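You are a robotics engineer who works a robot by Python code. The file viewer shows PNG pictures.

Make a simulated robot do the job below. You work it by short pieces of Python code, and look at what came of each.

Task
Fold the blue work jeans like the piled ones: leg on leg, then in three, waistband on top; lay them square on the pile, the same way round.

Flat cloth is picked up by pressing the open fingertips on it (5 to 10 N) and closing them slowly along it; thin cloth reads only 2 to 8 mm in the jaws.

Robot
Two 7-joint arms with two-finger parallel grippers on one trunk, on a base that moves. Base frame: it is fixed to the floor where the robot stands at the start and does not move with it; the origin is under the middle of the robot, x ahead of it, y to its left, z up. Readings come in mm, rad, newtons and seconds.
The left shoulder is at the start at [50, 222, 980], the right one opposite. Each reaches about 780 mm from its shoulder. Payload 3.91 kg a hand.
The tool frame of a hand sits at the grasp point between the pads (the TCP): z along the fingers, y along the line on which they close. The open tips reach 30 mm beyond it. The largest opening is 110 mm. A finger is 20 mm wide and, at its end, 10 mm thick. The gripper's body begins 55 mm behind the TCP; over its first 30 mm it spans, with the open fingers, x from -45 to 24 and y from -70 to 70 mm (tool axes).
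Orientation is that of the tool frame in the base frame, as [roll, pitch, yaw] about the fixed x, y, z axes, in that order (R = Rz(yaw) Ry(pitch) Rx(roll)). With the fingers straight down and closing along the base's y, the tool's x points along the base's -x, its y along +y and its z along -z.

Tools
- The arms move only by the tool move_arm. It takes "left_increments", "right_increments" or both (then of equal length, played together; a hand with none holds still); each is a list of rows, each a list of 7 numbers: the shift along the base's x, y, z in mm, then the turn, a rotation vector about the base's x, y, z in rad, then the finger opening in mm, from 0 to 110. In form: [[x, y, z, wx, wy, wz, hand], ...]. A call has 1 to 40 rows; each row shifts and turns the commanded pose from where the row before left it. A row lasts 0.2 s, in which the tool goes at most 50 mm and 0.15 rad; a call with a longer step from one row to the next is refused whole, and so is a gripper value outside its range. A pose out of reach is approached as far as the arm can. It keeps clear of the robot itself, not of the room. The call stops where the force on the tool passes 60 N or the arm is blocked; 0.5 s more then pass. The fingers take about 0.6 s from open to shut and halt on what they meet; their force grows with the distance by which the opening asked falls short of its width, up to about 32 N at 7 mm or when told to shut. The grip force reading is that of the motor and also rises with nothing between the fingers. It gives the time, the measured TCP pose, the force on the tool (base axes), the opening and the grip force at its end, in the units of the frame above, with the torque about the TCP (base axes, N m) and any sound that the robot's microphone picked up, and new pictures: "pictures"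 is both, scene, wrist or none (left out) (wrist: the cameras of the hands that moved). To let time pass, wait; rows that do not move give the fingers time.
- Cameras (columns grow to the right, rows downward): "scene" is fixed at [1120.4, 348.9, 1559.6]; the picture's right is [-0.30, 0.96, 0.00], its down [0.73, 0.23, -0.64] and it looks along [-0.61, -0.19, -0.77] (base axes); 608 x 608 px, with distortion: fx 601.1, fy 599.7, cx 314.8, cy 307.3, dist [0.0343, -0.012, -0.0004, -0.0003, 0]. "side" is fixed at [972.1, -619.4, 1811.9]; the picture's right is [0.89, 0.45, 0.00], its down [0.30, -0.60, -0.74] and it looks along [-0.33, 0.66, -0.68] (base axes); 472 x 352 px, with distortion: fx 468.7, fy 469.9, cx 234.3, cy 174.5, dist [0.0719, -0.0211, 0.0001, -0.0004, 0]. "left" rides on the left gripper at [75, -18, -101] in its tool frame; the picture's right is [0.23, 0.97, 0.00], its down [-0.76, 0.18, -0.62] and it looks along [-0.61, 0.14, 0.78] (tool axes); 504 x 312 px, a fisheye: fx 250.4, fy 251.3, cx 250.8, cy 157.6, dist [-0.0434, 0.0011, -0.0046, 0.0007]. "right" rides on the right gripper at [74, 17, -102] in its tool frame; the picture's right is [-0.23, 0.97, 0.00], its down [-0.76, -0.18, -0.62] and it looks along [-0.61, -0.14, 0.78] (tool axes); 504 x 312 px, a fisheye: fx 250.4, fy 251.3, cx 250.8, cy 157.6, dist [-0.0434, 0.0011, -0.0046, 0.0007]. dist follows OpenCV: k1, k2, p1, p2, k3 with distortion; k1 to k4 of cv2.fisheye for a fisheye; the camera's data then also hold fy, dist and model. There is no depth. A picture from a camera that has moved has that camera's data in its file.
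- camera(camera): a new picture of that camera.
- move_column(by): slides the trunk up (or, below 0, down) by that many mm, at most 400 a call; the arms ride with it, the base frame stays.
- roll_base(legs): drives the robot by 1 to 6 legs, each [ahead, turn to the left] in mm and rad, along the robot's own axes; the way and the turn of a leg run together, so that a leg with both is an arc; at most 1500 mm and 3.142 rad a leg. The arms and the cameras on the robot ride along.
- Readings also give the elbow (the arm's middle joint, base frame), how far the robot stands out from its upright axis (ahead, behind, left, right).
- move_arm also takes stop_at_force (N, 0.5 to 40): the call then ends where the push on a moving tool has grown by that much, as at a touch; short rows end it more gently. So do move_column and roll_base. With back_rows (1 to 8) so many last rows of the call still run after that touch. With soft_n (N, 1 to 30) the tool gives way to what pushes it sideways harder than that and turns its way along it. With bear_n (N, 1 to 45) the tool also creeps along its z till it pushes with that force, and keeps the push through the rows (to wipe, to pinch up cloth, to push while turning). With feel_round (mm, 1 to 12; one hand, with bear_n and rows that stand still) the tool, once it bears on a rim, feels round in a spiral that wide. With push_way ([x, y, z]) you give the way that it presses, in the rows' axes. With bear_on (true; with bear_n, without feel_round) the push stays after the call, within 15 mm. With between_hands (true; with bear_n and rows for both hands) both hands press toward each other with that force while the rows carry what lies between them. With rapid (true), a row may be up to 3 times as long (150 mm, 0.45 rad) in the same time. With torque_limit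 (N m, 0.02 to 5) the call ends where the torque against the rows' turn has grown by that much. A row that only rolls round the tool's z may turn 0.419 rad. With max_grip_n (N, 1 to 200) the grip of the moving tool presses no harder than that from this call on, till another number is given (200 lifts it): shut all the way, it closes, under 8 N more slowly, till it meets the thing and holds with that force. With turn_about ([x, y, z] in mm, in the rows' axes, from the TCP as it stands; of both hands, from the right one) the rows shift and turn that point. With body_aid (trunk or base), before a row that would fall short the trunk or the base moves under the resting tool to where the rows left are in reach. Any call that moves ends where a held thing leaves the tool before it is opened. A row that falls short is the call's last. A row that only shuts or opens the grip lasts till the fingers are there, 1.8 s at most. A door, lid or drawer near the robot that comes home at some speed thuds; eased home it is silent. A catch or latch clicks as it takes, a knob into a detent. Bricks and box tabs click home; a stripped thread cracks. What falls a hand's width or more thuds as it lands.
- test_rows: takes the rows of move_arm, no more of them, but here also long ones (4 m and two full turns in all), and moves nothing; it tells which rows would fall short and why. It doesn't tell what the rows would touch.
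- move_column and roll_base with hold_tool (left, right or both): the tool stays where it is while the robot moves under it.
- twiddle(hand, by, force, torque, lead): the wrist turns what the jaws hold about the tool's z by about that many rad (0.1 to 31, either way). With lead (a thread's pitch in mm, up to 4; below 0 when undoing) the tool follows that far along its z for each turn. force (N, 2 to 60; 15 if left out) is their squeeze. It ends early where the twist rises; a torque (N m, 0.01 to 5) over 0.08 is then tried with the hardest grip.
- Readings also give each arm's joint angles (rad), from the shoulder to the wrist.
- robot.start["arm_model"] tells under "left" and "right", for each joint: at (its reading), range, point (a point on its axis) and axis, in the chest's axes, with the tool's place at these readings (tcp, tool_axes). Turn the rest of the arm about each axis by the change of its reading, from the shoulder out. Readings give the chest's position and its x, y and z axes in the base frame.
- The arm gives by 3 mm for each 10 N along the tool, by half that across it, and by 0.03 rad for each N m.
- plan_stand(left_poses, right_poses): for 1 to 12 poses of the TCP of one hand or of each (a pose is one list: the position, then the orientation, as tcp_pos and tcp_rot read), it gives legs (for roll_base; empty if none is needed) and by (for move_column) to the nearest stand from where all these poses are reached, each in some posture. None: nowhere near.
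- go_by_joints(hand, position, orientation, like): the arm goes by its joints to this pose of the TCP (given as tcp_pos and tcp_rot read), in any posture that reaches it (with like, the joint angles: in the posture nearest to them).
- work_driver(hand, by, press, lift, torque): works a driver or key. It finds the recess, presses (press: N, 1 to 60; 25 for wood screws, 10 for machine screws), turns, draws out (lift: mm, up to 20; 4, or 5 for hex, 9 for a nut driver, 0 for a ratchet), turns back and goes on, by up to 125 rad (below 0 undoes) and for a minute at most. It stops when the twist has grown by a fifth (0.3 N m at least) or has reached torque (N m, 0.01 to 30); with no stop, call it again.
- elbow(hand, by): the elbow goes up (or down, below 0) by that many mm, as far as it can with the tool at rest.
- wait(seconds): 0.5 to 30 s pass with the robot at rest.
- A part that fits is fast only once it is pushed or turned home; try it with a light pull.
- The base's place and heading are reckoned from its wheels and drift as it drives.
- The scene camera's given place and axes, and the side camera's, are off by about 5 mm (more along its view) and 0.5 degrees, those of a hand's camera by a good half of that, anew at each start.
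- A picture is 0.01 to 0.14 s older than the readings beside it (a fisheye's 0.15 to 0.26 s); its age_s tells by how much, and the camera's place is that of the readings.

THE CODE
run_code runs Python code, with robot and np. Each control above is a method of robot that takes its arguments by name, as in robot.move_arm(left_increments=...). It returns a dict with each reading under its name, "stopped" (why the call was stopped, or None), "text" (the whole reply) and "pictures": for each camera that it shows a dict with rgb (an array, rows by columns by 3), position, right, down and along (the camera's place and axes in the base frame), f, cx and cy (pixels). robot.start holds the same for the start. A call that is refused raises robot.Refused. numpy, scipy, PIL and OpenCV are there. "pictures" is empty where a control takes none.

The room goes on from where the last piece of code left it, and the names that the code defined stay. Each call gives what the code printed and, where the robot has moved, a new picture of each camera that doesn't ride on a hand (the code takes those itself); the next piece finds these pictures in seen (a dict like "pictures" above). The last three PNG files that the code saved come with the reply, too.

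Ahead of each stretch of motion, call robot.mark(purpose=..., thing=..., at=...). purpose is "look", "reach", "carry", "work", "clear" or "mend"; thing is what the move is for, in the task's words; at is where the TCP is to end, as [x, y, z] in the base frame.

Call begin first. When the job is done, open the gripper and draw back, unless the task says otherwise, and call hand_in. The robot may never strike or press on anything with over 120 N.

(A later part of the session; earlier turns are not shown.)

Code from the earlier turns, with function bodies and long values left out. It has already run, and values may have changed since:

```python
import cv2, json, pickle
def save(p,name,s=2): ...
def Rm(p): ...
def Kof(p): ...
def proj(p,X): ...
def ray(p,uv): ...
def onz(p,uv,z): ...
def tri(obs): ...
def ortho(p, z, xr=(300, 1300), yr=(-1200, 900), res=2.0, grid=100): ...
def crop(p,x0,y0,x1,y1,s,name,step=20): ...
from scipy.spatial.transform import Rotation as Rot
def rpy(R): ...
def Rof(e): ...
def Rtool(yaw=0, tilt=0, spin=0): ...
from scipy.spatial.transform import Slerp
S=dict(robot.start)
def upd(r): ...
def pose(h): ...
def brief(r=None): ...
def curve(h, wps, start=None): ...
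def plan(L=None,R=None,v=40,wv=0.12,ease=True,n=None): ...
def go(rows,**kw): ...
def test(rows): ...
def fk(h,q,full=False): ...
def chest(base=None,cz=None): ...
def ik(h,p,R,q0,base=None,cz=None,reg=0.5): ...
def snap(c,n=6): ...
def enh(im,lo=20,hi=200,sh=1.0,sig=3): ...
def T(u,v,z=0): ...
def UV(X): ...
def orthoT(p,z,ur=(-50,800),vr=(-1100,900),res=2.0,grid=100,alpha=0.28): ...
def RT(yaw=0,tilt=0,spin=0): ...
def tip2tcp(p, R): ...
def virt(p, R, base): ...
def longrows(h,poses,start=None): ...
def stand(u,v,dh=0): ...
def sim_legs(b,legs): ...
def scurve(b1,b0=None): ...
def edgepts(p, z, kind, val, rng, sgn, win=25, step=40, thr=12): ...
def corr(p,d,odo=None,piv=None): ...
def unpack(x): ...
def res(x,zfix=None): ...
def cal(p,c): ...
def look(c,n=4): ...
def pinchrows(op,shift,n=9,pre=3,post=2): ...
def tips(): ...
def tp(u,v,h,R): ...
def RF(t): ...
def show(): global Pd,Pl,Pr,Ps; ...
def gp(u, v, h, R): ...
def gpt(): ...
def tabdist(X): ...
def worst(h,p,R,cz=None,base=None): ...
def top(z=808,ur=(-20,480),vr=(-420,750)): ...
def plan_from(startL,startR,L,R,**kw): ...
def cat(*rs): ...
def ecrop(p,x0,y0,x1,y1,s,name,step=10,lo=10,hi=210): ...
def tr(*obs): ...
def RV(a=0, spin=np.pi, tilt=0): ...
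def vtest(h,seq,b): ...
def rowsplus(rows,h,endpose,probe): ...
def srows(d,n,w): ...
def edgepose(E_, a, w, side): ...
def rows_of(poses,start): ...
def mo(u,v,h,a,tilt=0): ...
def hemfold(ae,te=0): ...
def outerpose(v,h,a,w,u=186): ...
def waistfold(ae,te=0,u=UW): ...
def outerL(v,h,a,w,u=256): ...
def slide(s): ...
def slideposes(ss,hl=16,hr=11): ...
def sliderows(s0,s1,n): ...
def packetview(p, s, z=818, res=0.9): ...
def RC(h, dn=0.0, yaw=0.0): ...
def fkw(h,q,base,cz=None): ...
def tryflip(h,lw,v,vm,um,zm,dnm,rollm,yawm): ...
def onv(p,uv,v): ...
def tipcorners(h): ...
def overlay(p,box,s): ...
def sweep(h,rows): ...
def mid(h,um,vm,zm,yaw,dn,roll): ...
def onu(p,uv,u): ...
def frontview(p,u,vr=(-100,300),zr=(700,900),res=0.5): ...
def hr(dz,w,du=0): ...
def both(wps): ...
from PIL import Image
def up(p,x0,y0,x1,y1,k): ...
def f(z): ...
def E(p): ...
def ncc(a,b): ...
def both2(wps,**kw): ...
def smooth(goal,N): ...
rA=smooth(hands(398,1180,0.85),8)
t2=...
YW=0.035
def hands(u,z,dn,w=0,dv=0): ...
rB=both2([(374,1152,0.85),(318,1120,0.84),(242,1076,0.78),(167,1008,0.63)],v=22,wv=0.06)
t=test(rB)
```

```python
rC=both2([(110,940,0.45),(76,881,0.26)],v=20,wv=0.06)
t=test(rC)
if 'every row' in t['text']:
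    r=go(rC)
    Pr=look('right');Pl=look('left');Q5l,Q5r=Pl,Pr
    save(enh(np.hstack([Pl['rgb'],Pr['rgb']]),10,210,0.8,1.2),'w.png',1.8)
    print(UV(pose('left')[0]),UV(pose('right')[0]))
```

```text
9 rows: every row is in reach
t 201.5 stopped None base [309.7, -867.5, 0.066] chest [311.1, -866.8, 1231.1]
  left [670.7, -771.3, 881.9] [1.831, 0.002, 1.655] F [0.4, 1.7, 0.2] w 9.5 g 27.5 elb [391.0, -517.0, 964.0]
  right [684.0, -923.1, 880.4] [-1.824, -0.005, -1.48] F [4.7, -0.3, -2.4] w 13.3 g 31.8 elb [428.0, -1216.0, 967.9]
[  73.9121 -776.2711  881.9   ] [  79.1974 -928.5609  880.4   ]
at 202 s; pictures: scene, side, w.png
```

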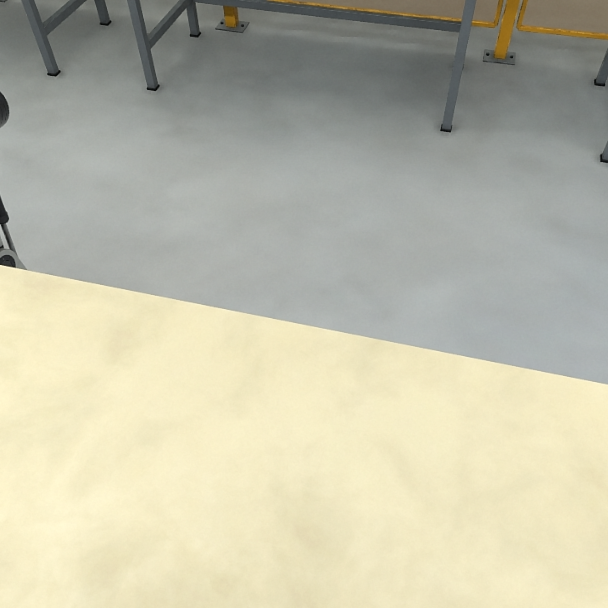

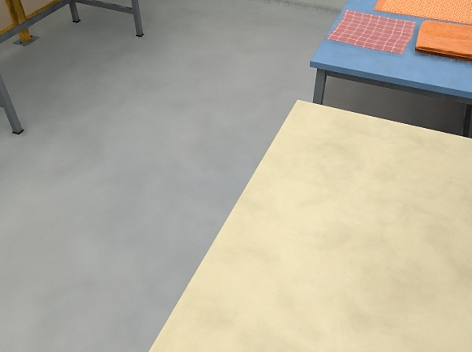

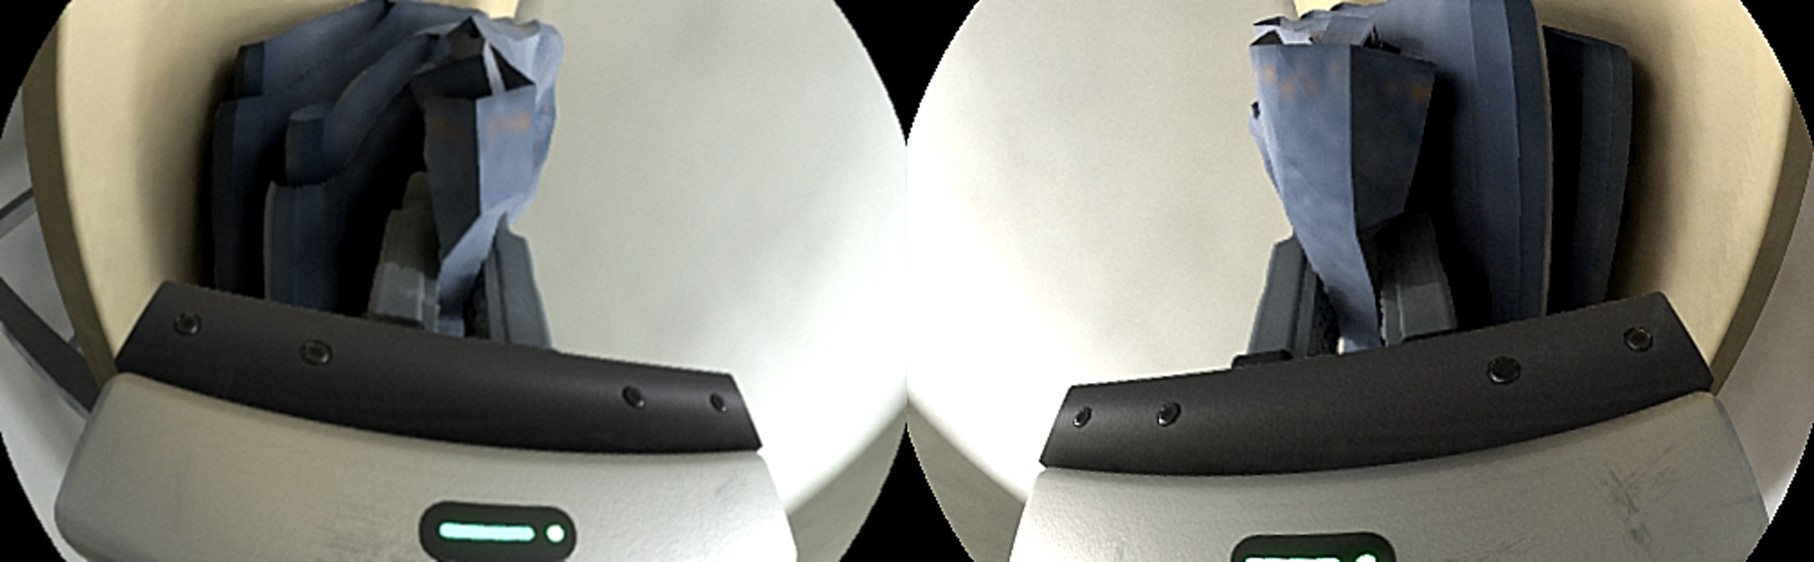

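```python
def virtual(p,look_at,fov=1.3,size=(900,700),gam=None):
    z=look_at-p['position'];z/=np.linalg.norm(z);x=np.cross(z,[0,0,1]);x/=np.linalg.norm(x);y=np.cross(z,x)
    f=size[0]/2/np.tan(fov/2);X,Y=np.meshgrid(np.arange(size[0])-size[0]/2,np.arange(size[1])-size[1]/2)
    D=X.ravel()[:,None]*x+Y.ravel()[:,None]*y+f*z
    uv=proj(p,p['position']+D).astype(np.float32)
    return cv2.remap(p['rgb'],uv[:,0].reshape(X.shape),uv[:,1].reshape(X.shape),cv2.INTER_CUBIC)
def G(p,g=0.55):
    q=dict(p);q['rgb']=(255*(p['rgb']/255.)**g).astype(np.uint8);return q
Pr=look('right',8);Pl=look('left',8)
Image.fromarray(np.hstack([virtual(G(Pl),T(150,-765,870),1.3),virtual(G(Pr),T(150,-940,870),1.3)])).save('a.png')
print(UV(Pl['position']),UV(Pr['position']))
```

```text
[ -34.1253 -708.8982  894.0506] [  -20.7395 -1001.7503   889.0415]
at 202 s; pictures: a.png
```

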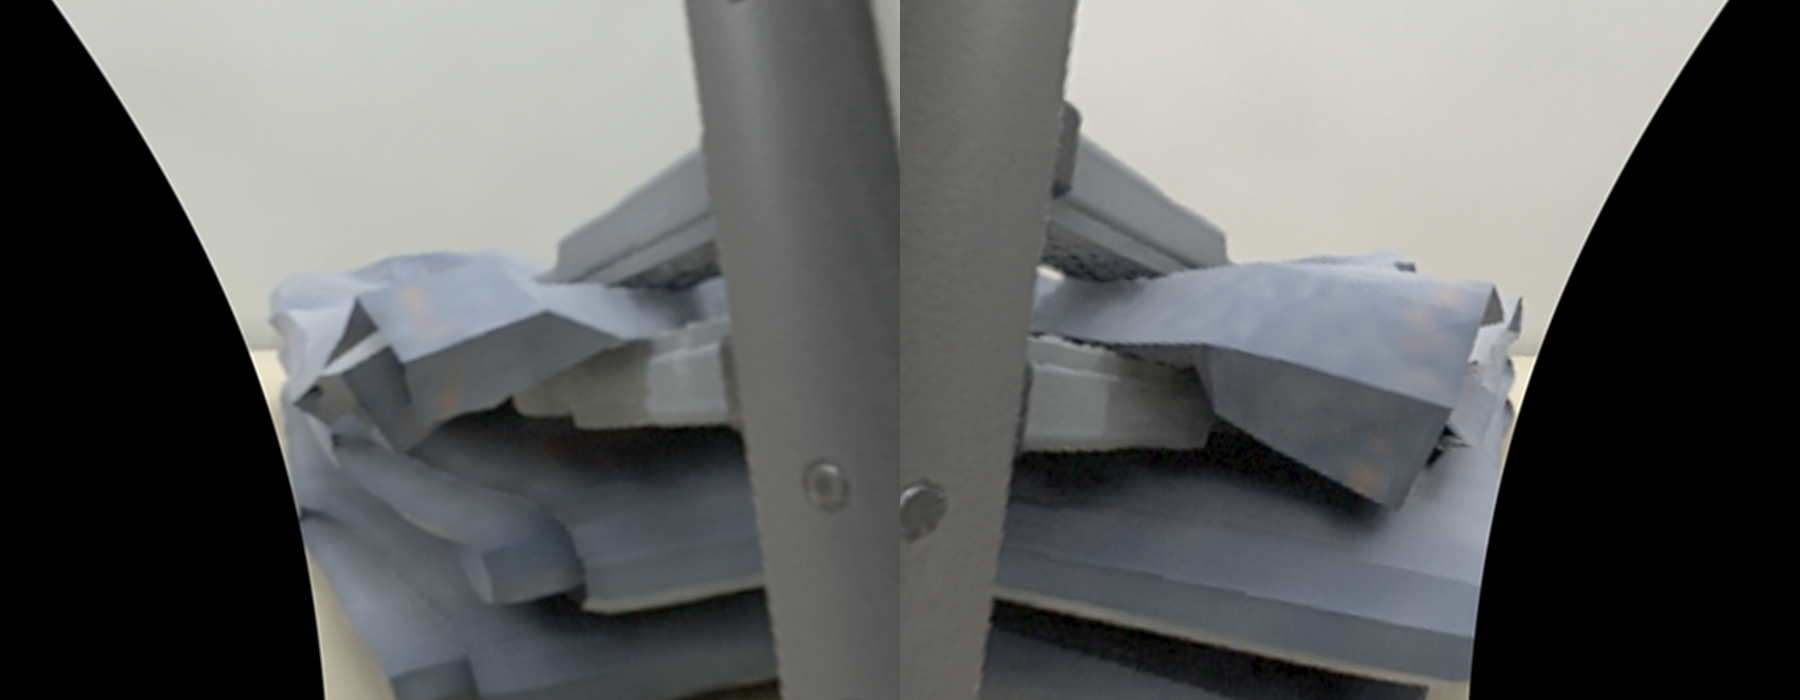

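```python
def bytip(ut,zt,dn,w,dv=0):
    # TCP for the underside of the lower fingertip at (ut,zt)
    u=ut-30*np.cos(dn)+(w/2+10)*np.sin(dn);z=zt+30*np.sin(dn)+(w/2+10)*np.cos(dn);return (u,z,dn,w)
u0,z0=76.5+30*np.cos(.26)-15.7*np.sin(.26),881.1-30*np.sin(.26)-15.7*np.cos(.26);print(u0,z0)
seq=[(76.5,886,0.26,0),bytip(u0,z0+3,0.26,24),bytip(u0-1,z0+2,0.27,36),bytip(u0-6,z0+1,0.29,46),bytip(u0-17,z0+1,0.34,54),bytip(u0-31,z0+1,0.42,60),bytip(u0-45,z0+1,0.51,65),bytip(u0-58,z0+1,0.6,68),bytip(u0-66,z0+2,0.66,70)]
print(np.round(seq,2))
def rows_from(seq):
    out={}
    for k,h in enumerate(('left','right')):
        p0,R0=pose(h);rows=[]
        for s in seq:
            p,R,w=hands(*s)[k];rows.append([float(x) for x in np.r_[p-p0,Rot.from_matrix(R@R0.T).as_rotvec(),w]]);p0,R0=p,R
        out[h+'_increments']=rows
    return out
rD=rows_from(seq);t=test(rD)
if 'every row' in t['text']:
    robot.mark(purpose='clear',thing='folded blue work jeans on the pile',at=[float(x) for x in T(seq[-1][0],-853,seq[-1][1])])
    r=go(rD)
    Pr=look('right');Pl=look('left');Q6l,Q6r=Pl,Pr
    Image.fromarray(np.hstack([virtual(G(Pl,0.7),T(130,-790,870),1.5),virtual(G(Pr,0.7),T(130,-920,870),1.5)])).save('a.png')
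    save(enh(np.hstack([Pl['rgb'],Pr['rgb']]),10,210,0.8,1.2),'w.png',1.8)
```

```text
101.45553467932857 858.2152607865235
[[ 76.5  886.     0.26   0.  ]
 [ 78.12 890.19   0.26  24.  ]
 [ 79.01 895.2    0.27  36.  ]
 [ 76.14 899.42   0.29  46.  ]
 [ 68.51 904.1    0.34  54.  ]
 [ 59.37 907.97   0.42  60.  ]
 [ 51.02 910.95   0.51  65.  ]
 [ 43.54 912.47   0.6   68.  ]
 [ 39.35 914.16   0.66  70.  ]]
9 rows: every row is in reach
t 204.0 stopped None base [309.7, -867.5, 0.066] chest [310.7, -866.8, 1231.3]
  left [633.1, -775.1, 914.8] [2.232, 0.0, 1.655] F [0.8, 1.5, -1.0] w 70.7 g 0.1 elb [390.0, -524.0, 961.0]
  right [645.5, -926.3, 913.2] [-2.232, -0.002, -1.482] F [-0.1, -0.8, -2.0] w 70.9 g 0.1 elb [432.0, -1214.0, 968.0]
at 204 s; pictures: scene, side, a.png, w.png
```

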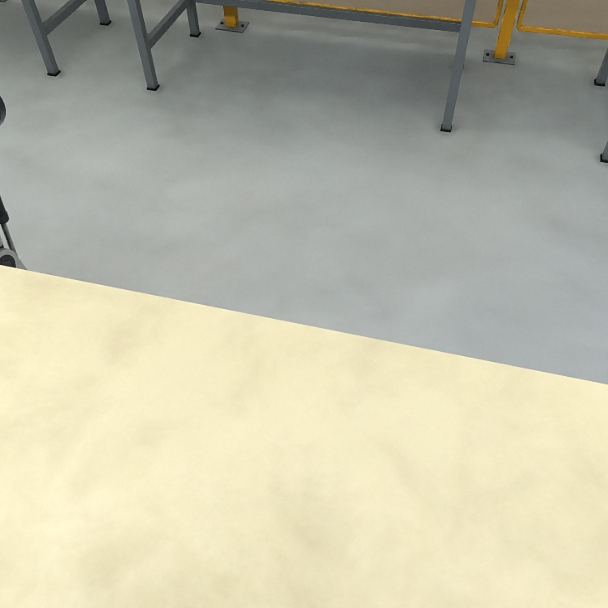

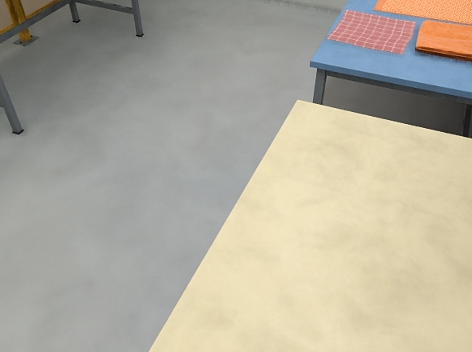

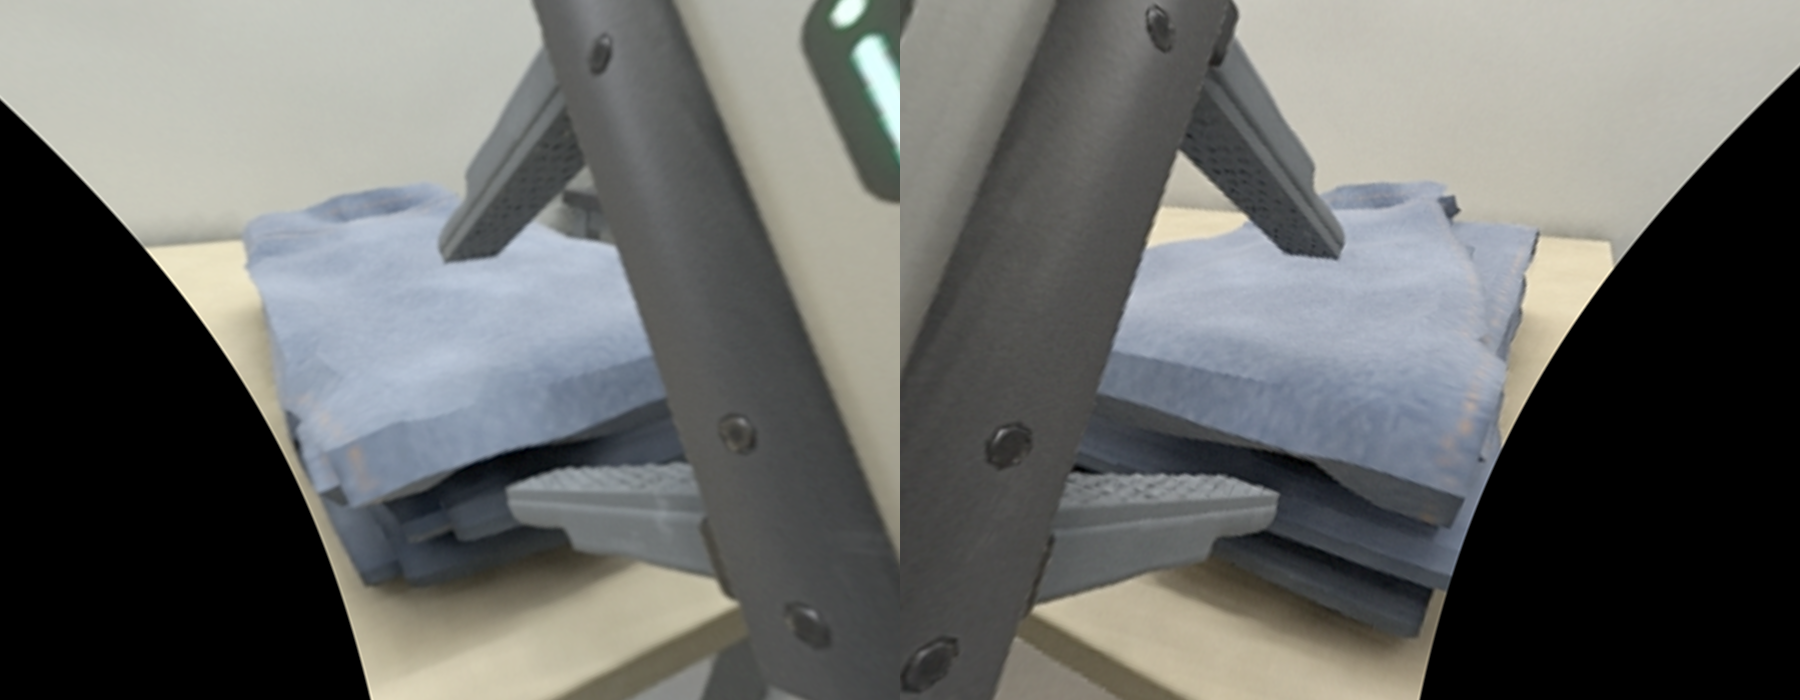

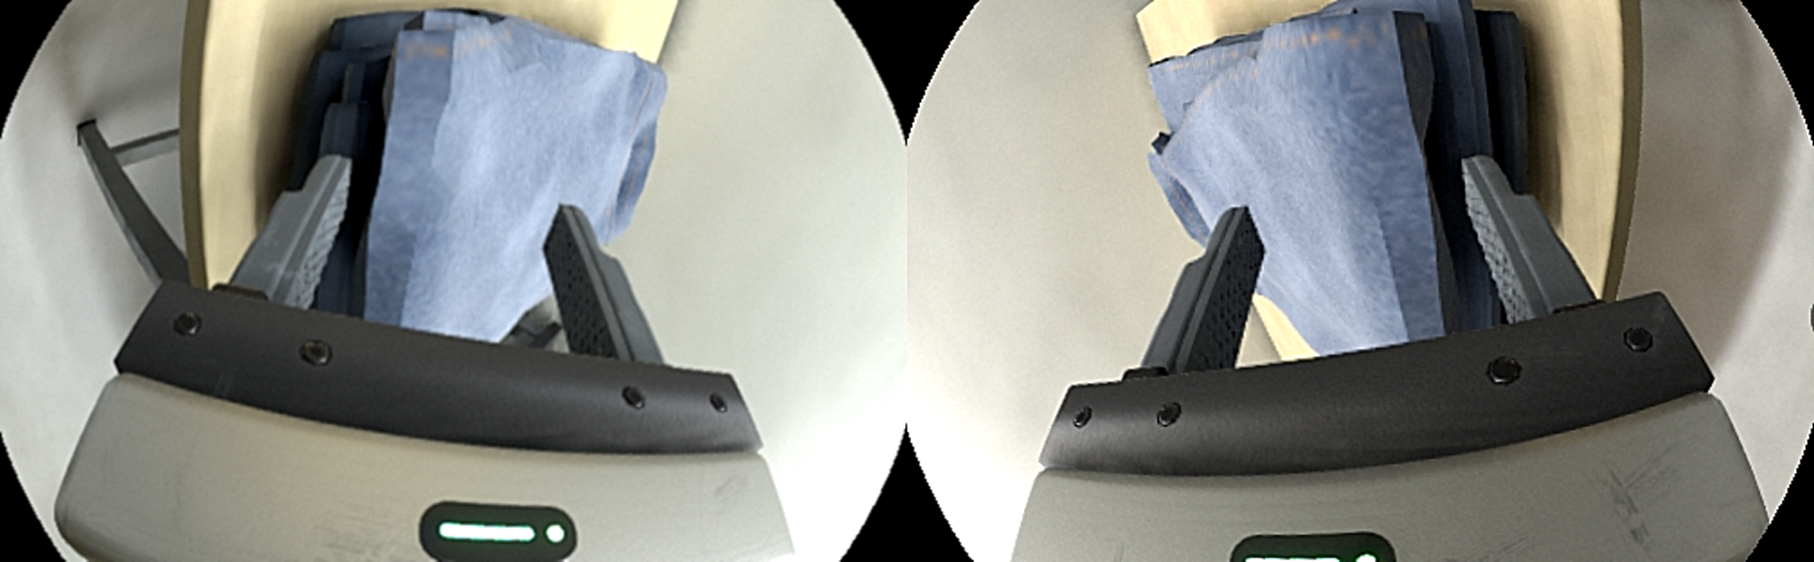

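```python
for z in (860,870,880):
    print(z,np.round(UV(onz(Pl,np.array([[221,17],[216,70],[203,160]]),z))).tolist(),np.round(UV(onz(Pr,np.array([[270,8],[287,100],[298,180]]),z))).tolist())
for h in('left','right'):
    p,R=pose(h);print([np.round(UV(p+R@np.array([0,s*35,30]))).tolist() for s in(1,-1)])
Lw=[(T(38,-772,975),RC('left',0.74,YW),80),(T(85,-750,1080),RC('left',0.88,YW),100),(T(170,-725,1170),RC('left',0.95,YW),110)]
Rw=[(T(43,-934,975),RC('right',0.74,YW),80),(T(92,-952,1080),RC('right',0.88,YW),100),(T(178,-975,1170),RC('right',0.95,YW),110)]
rE=plan(L=Lw,R=Rw,v=38);t=test(rE)
print(np.round(np.array(rE['left_increments']),2))
```

```text
860 [[57.0, -727.0, 860.0], [64.0, -764.0, 860.0], [68.0, -845.0, 860.0]] [[69.0, -985.0, 860.0], [68.0, -920.0, 860.0], [67.0, -841.0, 860.0]]
870 [[46.0, -725.0, 870.0], [52.0, -759.0, 870.0], [57.0, -832.0, 870.0]] [[57.0, -986.0, 870.0], [57.0, -928.0, 870.0], [55.0, -857.0, 870.0]]
880 [[36.0, -724.0, 880.0], [41.0, -754.0, 880.0], [45.0, -820.0, 880.0]] [[46.0, -988.0, 880.0], [45.0, -936.0, 880.0], [44.0, -872.0, 880.0]]
[[81.0, -777.0, 924.0], [38.0, -778.0, 869.0]]
[[43.0, -930.0, 867.0], [86.0, -928.0, 922.0]]
10 rows: left hand would fall short: row 5, 6, 7, 8, 9, 10 (row 5: the arm would meet the robot's body; short by 20.0 mm and 0.017 rad; another posture of the arm reaches the last pose; with body_aid the robot looks for a place from which the rows are in reach)
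right hand would fall short: row 5, 6, 7, 8, 9, 10 (row 5: the arm would meet the robot's body; short by 13.0 mm and 0.017 rad; another posture of the arm reaches the last pose; with body_aid the robot looks for a place from which the rows are in reach)
[[  0.14   1.25  16.85  -0.     0.02   0.    72.74]
 [  0.94   3.54  32.95  -0.     0.04   0.    78.22]
 [  3.88   4.97  31.92  -0.     0.04   0.    83.92]
 [ 12.14   6.95  31.52  -0.     0.04  -0.    89.71]
 [ 16.76   7.89  30.17  -0.     0.04   0.    95.51]
 [ 17.27   7.71  27.83  -0.     0.04  -0.   100.6 ]
 [ 19.15   7.64  25.99  -0.     0.02   0.   103.29]
 [ 22.28   7.87  24.48  -0.     0.02  -0.   105.97]
 [ 24.96   8.1   22.79  -0.     0.02   0.   108.66]
 [ 13.34   4.14  10.7   -0.     0.01   0.   110.  ]]
at 204 s; pictures: scene, side
```

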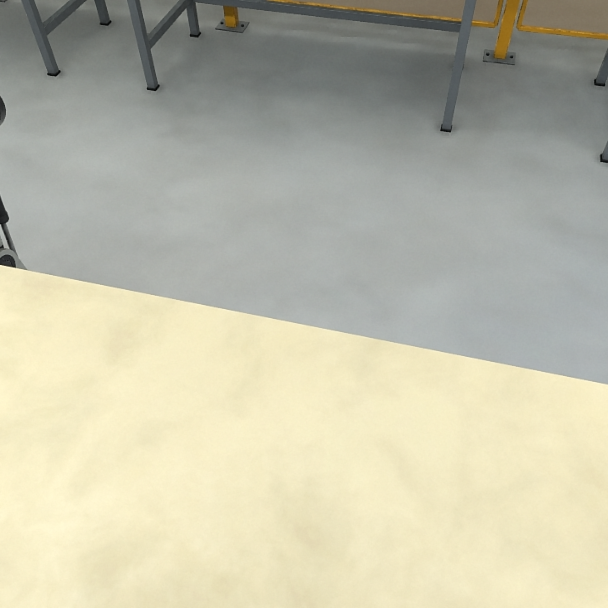

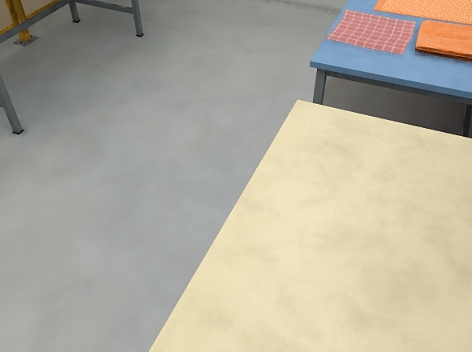

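```python
for a,b,c in (((38,958,0.7),(115,1040,0.8),(205,1165,0.9)),((40,958,0.68),(140,1030,0.75),(220,1165,0.88)),((42,955,0.66),(160,1020,0.7),(235,1160,0.85))):
    Lw=[(T(a[0]-1,-775,a[1]),RC('left',a[2],YW),76),(T(b[0]-3,-757,b[1]),RC('left',b[2],YW),100),(T(c[0]-4,-728,c[1]),RC('left',c[2],YW),110)]
    Rw=[(T(a[0]+3,-931,a[1]),RC('right',a[2],YW),76),(T(b[0]+3,-946,b[1]),RC('right',b[2],YW),100),(T(c[0]+4,-972,c[1]),RC('right',c[2],YW),110)]
    rE=plan(L=Lw,R=Rw,v=36);t=test(rE)
    if 'every row' in t['text']: break
print(np.round(np.cumsum(np.array(rE['left_increments'])[:,:3],0)))
if 'every row' in t['text']:
    robot.mark(purpose='clear',thing='folded blue work jeans on the pile',at=[float(x) for x in Lw[-1][0]])
    r=go(rE)
    Pr=look('right',8);Pl=look('left',8);Q7l,Q7r=Pl,Pr
    save(np.hstack([Pl['rgb'],Pr['rgb']]),'w.png',1.8)
    Image.fromarray(np.hstack([orthoT(E(p),872,(0,450),(-1080,-630),0.5,50,0.15) for p in (Pl,Pr)])).save('b.png')
```

```text
10 rows: every row is in reach
[[  0.   1.  18.]
 [  2.   4.  50.]
 [ 19.  10.  76.]
 [ 47.  17. 100.]
 [ 74.  25. 125.]
 [ 95.  32. 151.]
 [115.  39. 179.]
 [135.  47. 207.]
 [153.  55. 236.]
 [162.  59. 250.]]
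t 207.2 stopped None base [309.7, -867.5, 0.066] chest [310.7, -866.9, 1232.0]
  left [794.8, -716.9, 1164.7] [2.463, 0.0, 1.665] F [0.0, 0.9, 0.8] w 108.7 g 0.1 elb [598.0, -514.0, 1135.0]
  right [815.3, -960.2, 1164.9] [-2.468, 0.005, -1.489] F [-1.1, -0.6, -0.5] w 110.0 g 0.0 elb [635.0, -1169.0, 1113.0]
at 207 s; pictures: scene, side, w.png, b.png
```

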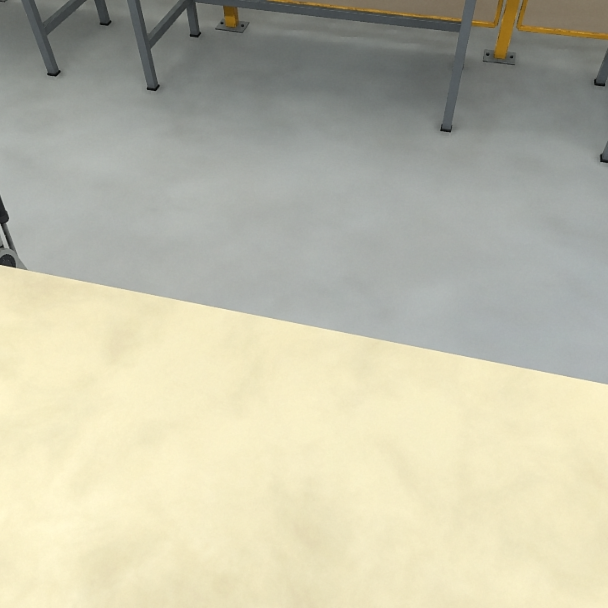

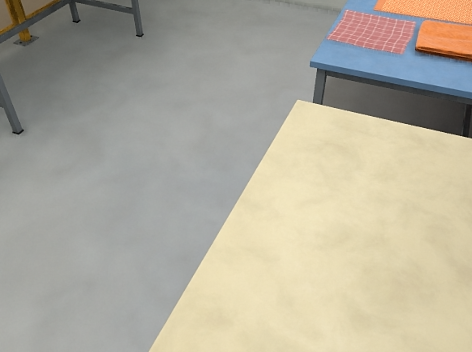

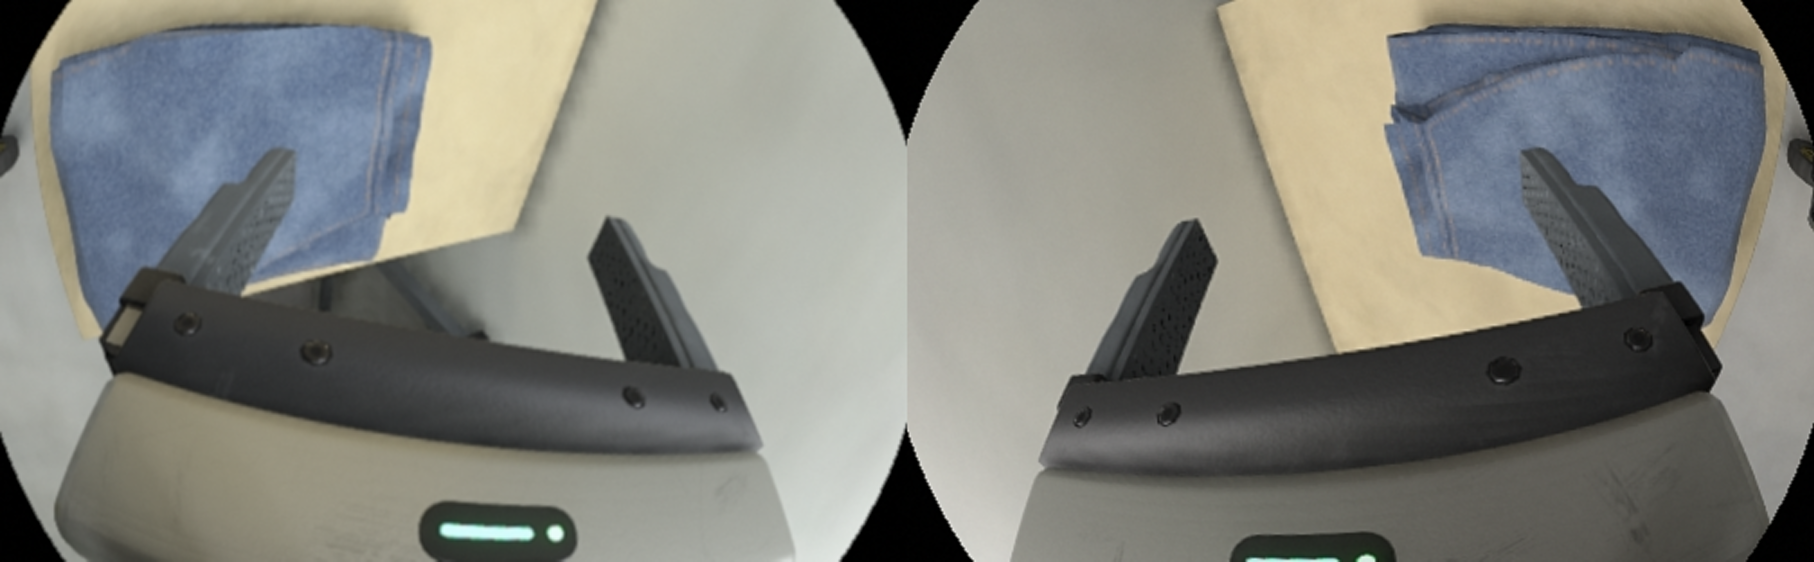

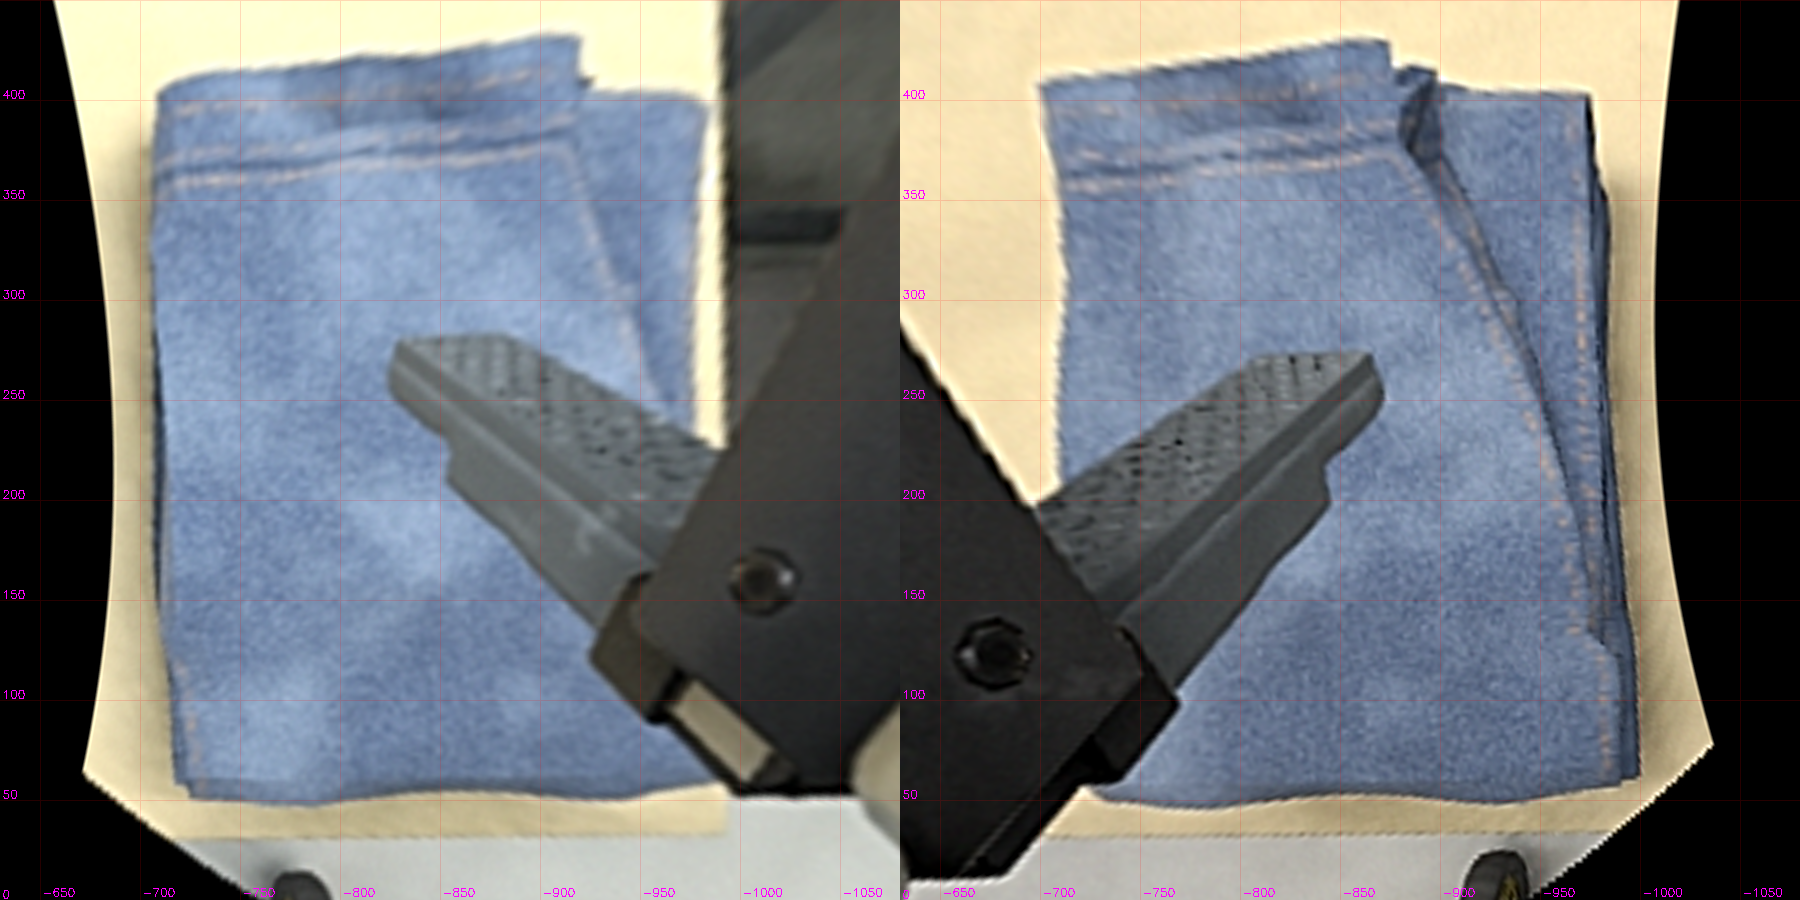

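```python
Pr=look('right',16);Pl=look('left',16);Q7l,Q7r=Pl,Pr
ecrop(Pl,170,5,260,160,6,'a.png',10);ecrop(Pr,250,5,340,160,6,'b.png',10)
Image.fromarray(np.hstack([np.array(Image.open('a.png')),np.array(Image.open('b.png'))])).save('a.png')
def hgt(u,v,du=25,dv=25,zs=range(850,930,2)):
    sc=[]
    for z in zs:
        a,b=[cv2.GaussianBlur(orthoT(p,z,(u-du,u+du),(v-dv,v+dv),1.0,0).astype(np.float32),(0,0),1.5) for p in(Pl,Pr)]
        a=a-a.mean((0,1));b=b-b.mean((0,1));sc.append(((a*b).sum()/np.sqrt((a*a).sum()*(b*b).sum()),z))
    s,z=max(sc);return z,round(float(s),2)
for u in (380,330,130,90):
    print(u,[(v,hgt(u,v,22,35)) for v in(-750,-790,-830,-870,-910,-945)])
save(np.hstack([virtual(G(Pl,0.8),T(380,-850,885),0.7,(800,600)),virtual(G(Pr,0.8),T(380,-880,885),0.7,(800,600))]),'b.png',1)
```

```text
380 [(-750, (922, 0.69)), (-790, (902, 0.94)), (-830, (908, 0.97)), (-870, (914, 0.82)), (-910, (894, 0.84)), (-945, (888, 0.79))]
330 [(-750, (874, 0.7)), (-790, (888, 0.91)), (-830, (892, 0.9)), (-870, (892, 0.76)), (-910, (894, 0.52)), (-945, (888, 0.56))]
130 [(-750, (868, 0.66)), (-790, (850, 0.32)), (-830, (862, 0.38)), (-870, (882, 0.76)), (-910, (918, 0.01)), (-945, (914, 0.12))]
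90 [(-750, (854, 0.65)), (-790, (852, 0.45)), (-830, (886, 0.62)), (-870, (888, 0.91)), (-910, (896, 0.3)), (-945, (910, -0.25))]
at 207 s; pictures: a.png, b.png
```

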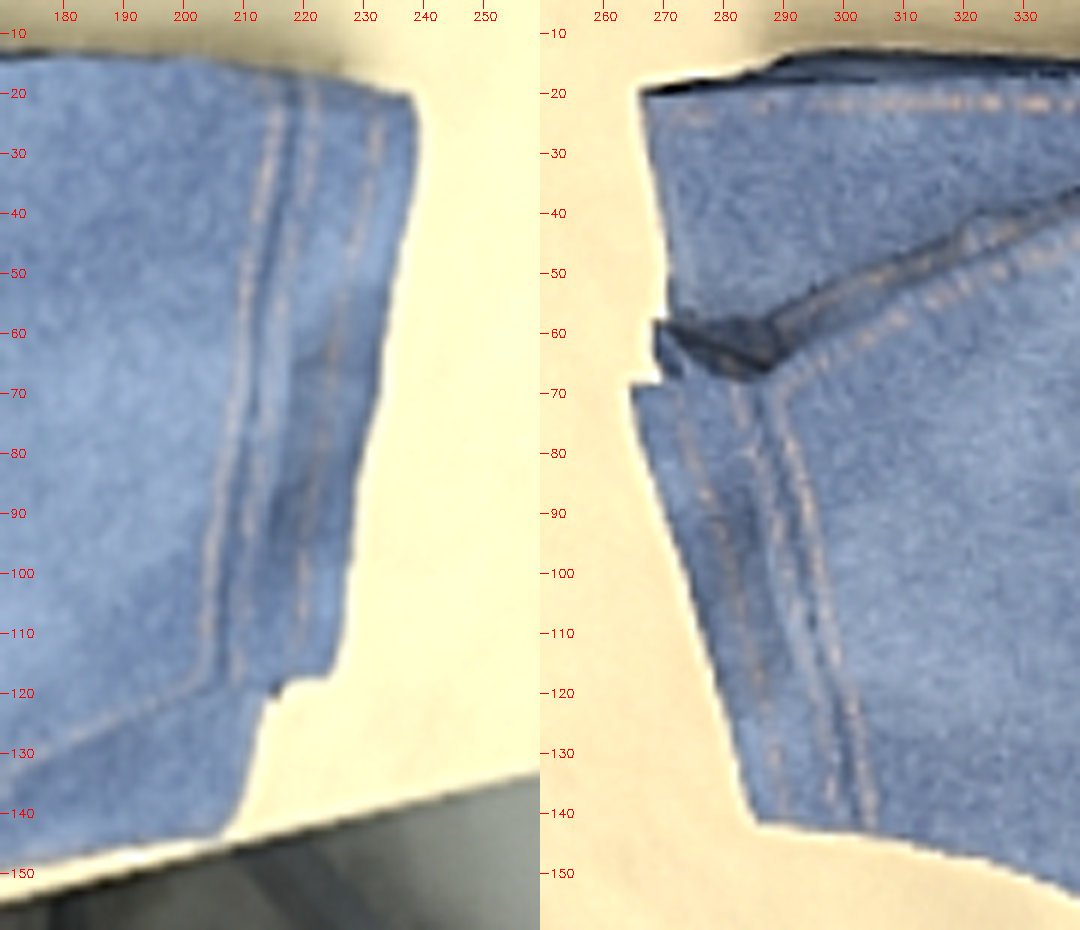

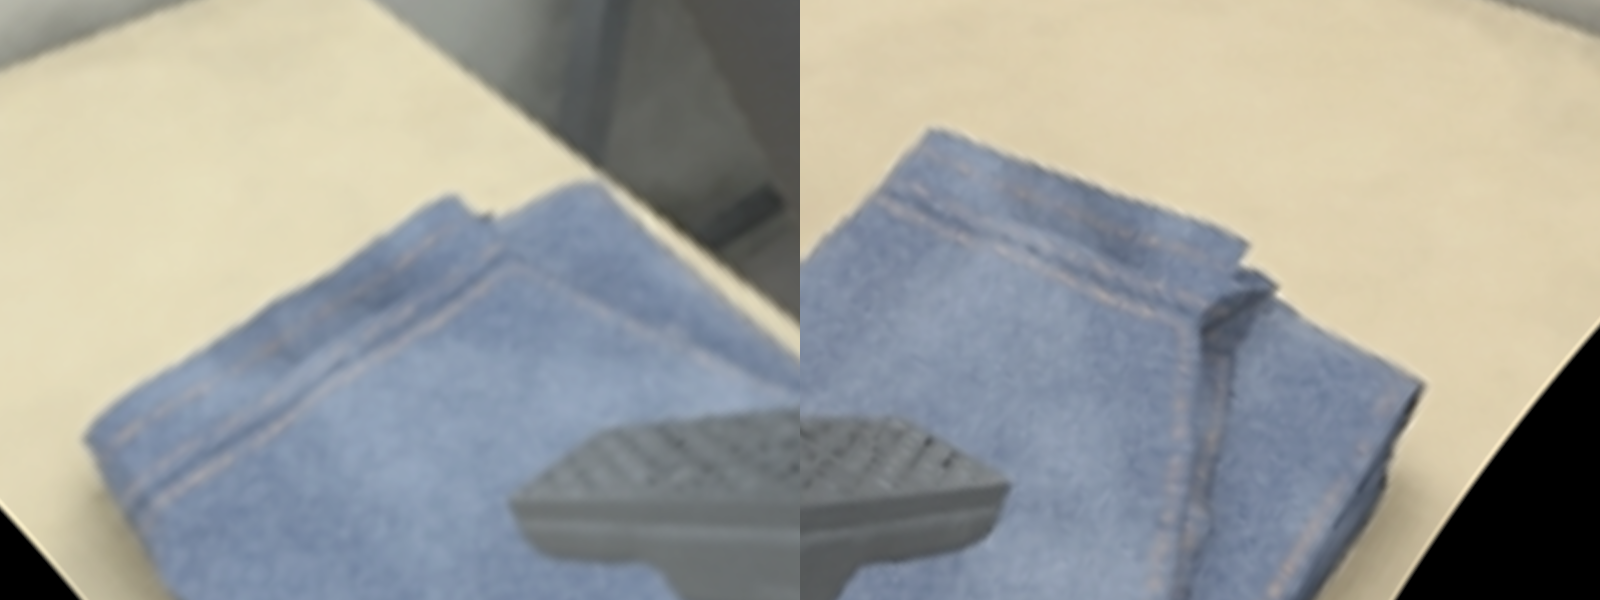

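```python
for n,a,b in (('waist left',(237.5,20),(285.5,141.5)),('waist right',(225,117),(264.5,68.5)),('inner corner',(215.5,121),(268.5,58)),('seam right',(204,117),(289,70.5)),('hem fold right',(207,143.5),(266.5,19.5))):
    print(n,tr((Pl,a),(Pr,b)))
print('near left',np.round(UV(onz(Pl,np.array([[29,39.5]]),868))),'near right',np.round(UV(onz(Pr,np.array([[474,36.5]]),868))))
# pile outline (measured before) drawn on the present view
pile=[(50,-750),(55,-995),(160,-976),(270,-963),(392,-963),(392,-908),(420,-900),(424,-719),(160,-730),(100,-747)]
ims=[]
for p in (Pl,Pr):
    im=orthoT(p,882,(0,450),(-1080,-630),0.5,0)
    pts=np.array([[(-630-v)/0.5,(450-u)/0.5] for u,v in pile],np.int32);cv2.polylines(im,[pts],True,(255,40,40),1);ims.append(im)
Image.fromarray(np.hstack(ims)).save('b.png')
save(virtual(G(Q6l,0.8),T(380,-800,895),0.6,(800,400)),'a.png',1)
Image.fromarray(np.hstack([virtual(G(Q6l,0.8),T(380,-800,885),0.65,(800,400)),virtual(G(Q6r,0.8),T(380,-880,885),0.65,(800,400))])).save('a.png')
```

```text
waist left (array([ 400.4, -706.9,   78.6]), array([2.4, 2.4]))
waist right (array([ 399.1, -892.3,  110.4]), array([0.8, 0.8]))
inner corner (array([ 392.2, -908.7,   97.5]), array([2.1, 2.1]))
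seam right (array([ 354.2, -889.6,  103.2]), array([1.4, 1.4]))
hem fold right (array([ 394.2, -976.5,   80.6]), array([1.1, 1.1]))
near left [[  51. -726.  868.]] near right [[  58. -988.  868.]]
at 207 s; pictures: b.png, a.png
```

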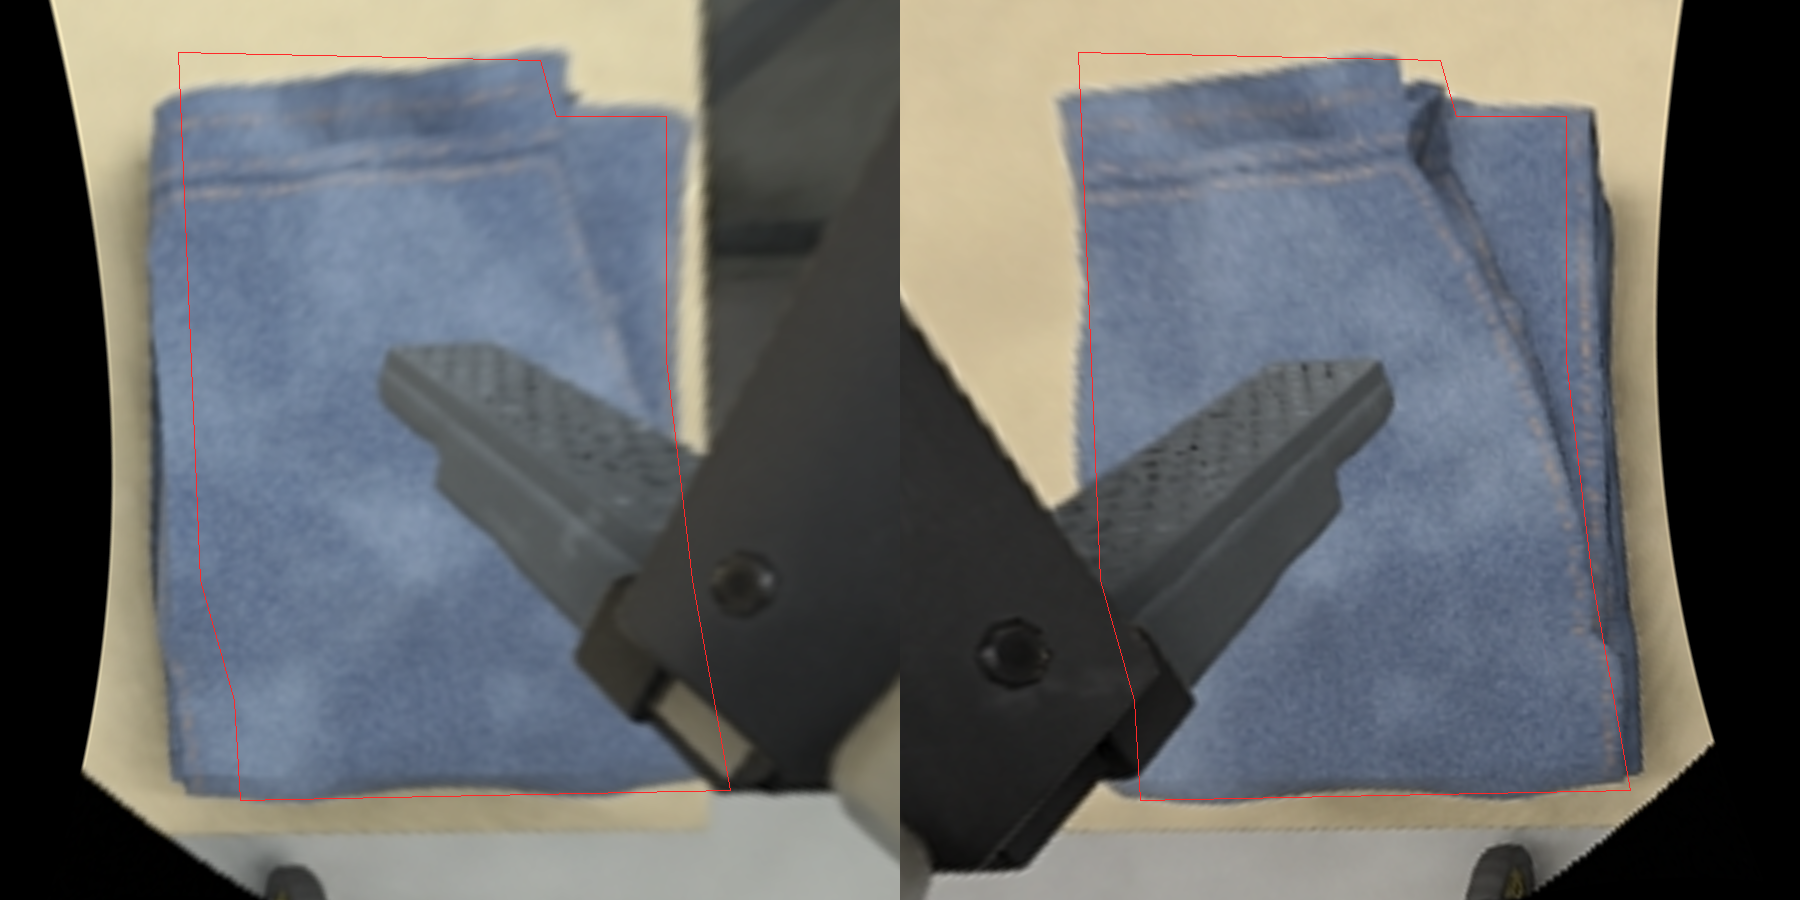

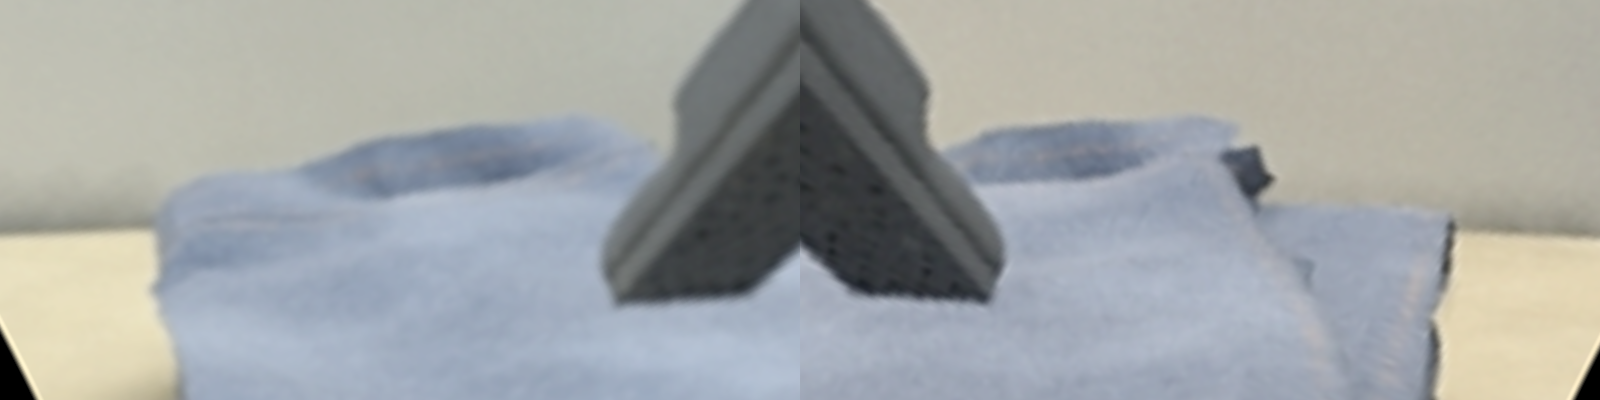

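```python
dn=0.92
for sp in (0,np.pi):
    R_=RT(YW,np.pi/2-dn,sp);print(sp,np.round(R_,2).tolist())
Rp=[RT(YW,np.pi/2-dn,sp) for sp in(0,np.pi)];Rp=[R_ for R_ in Rp if R_[2,0]>0][0]
def tipP(u,v,z): return T(u,v,z)-Rp@np.array([-10,0,30])
print(UV(tipP(380,-846,935)),worst('right',tipP(380,-846,880),Rp),S['right_joint angles'])
rF=plan(R=[(tipP(365,-862,1000),Rot.from_matrix(Rp).as_matrix(),58),(tipP(380,-846,928),Rp,54)],v=38,wv=0.135)
print(len(rF['right_increments']))
p0,R0=pose('right')
mid=Slerp([0,1],Rot.from_matrix(np.array([R0,Rp])))(0.85).as_matrix()
rF=plan(R=[(tipP(362,-864,1000),mid,60),(tipP(380,-846,928),Rp,54)],v=38,wv=0.135)
test(rF)
test({'right_increments':rF['right_increments']+[[0,0,-10,0,0,0,54]]*6})
```

```text
0 [[-0.79, -0.09, 0.6], [-0.07, 1.0, 0.05], [-0.61, 0.0, -0.8]]
3.141592653589793 [[0.79, 0.09, 0.6], [0.07, -1.0, 0.05], [0.61, -0.0, -0.8]]
[ 369.7877 -846.3576  964.9263] (568, 261, 261) [1.079, 0.384, -0.674, 1.991, 0.62, -2.007, -0.721]
15
13 rows: every row is in reach
19 rows: every row is in reach
at 207 s; pictures: scene, side
```

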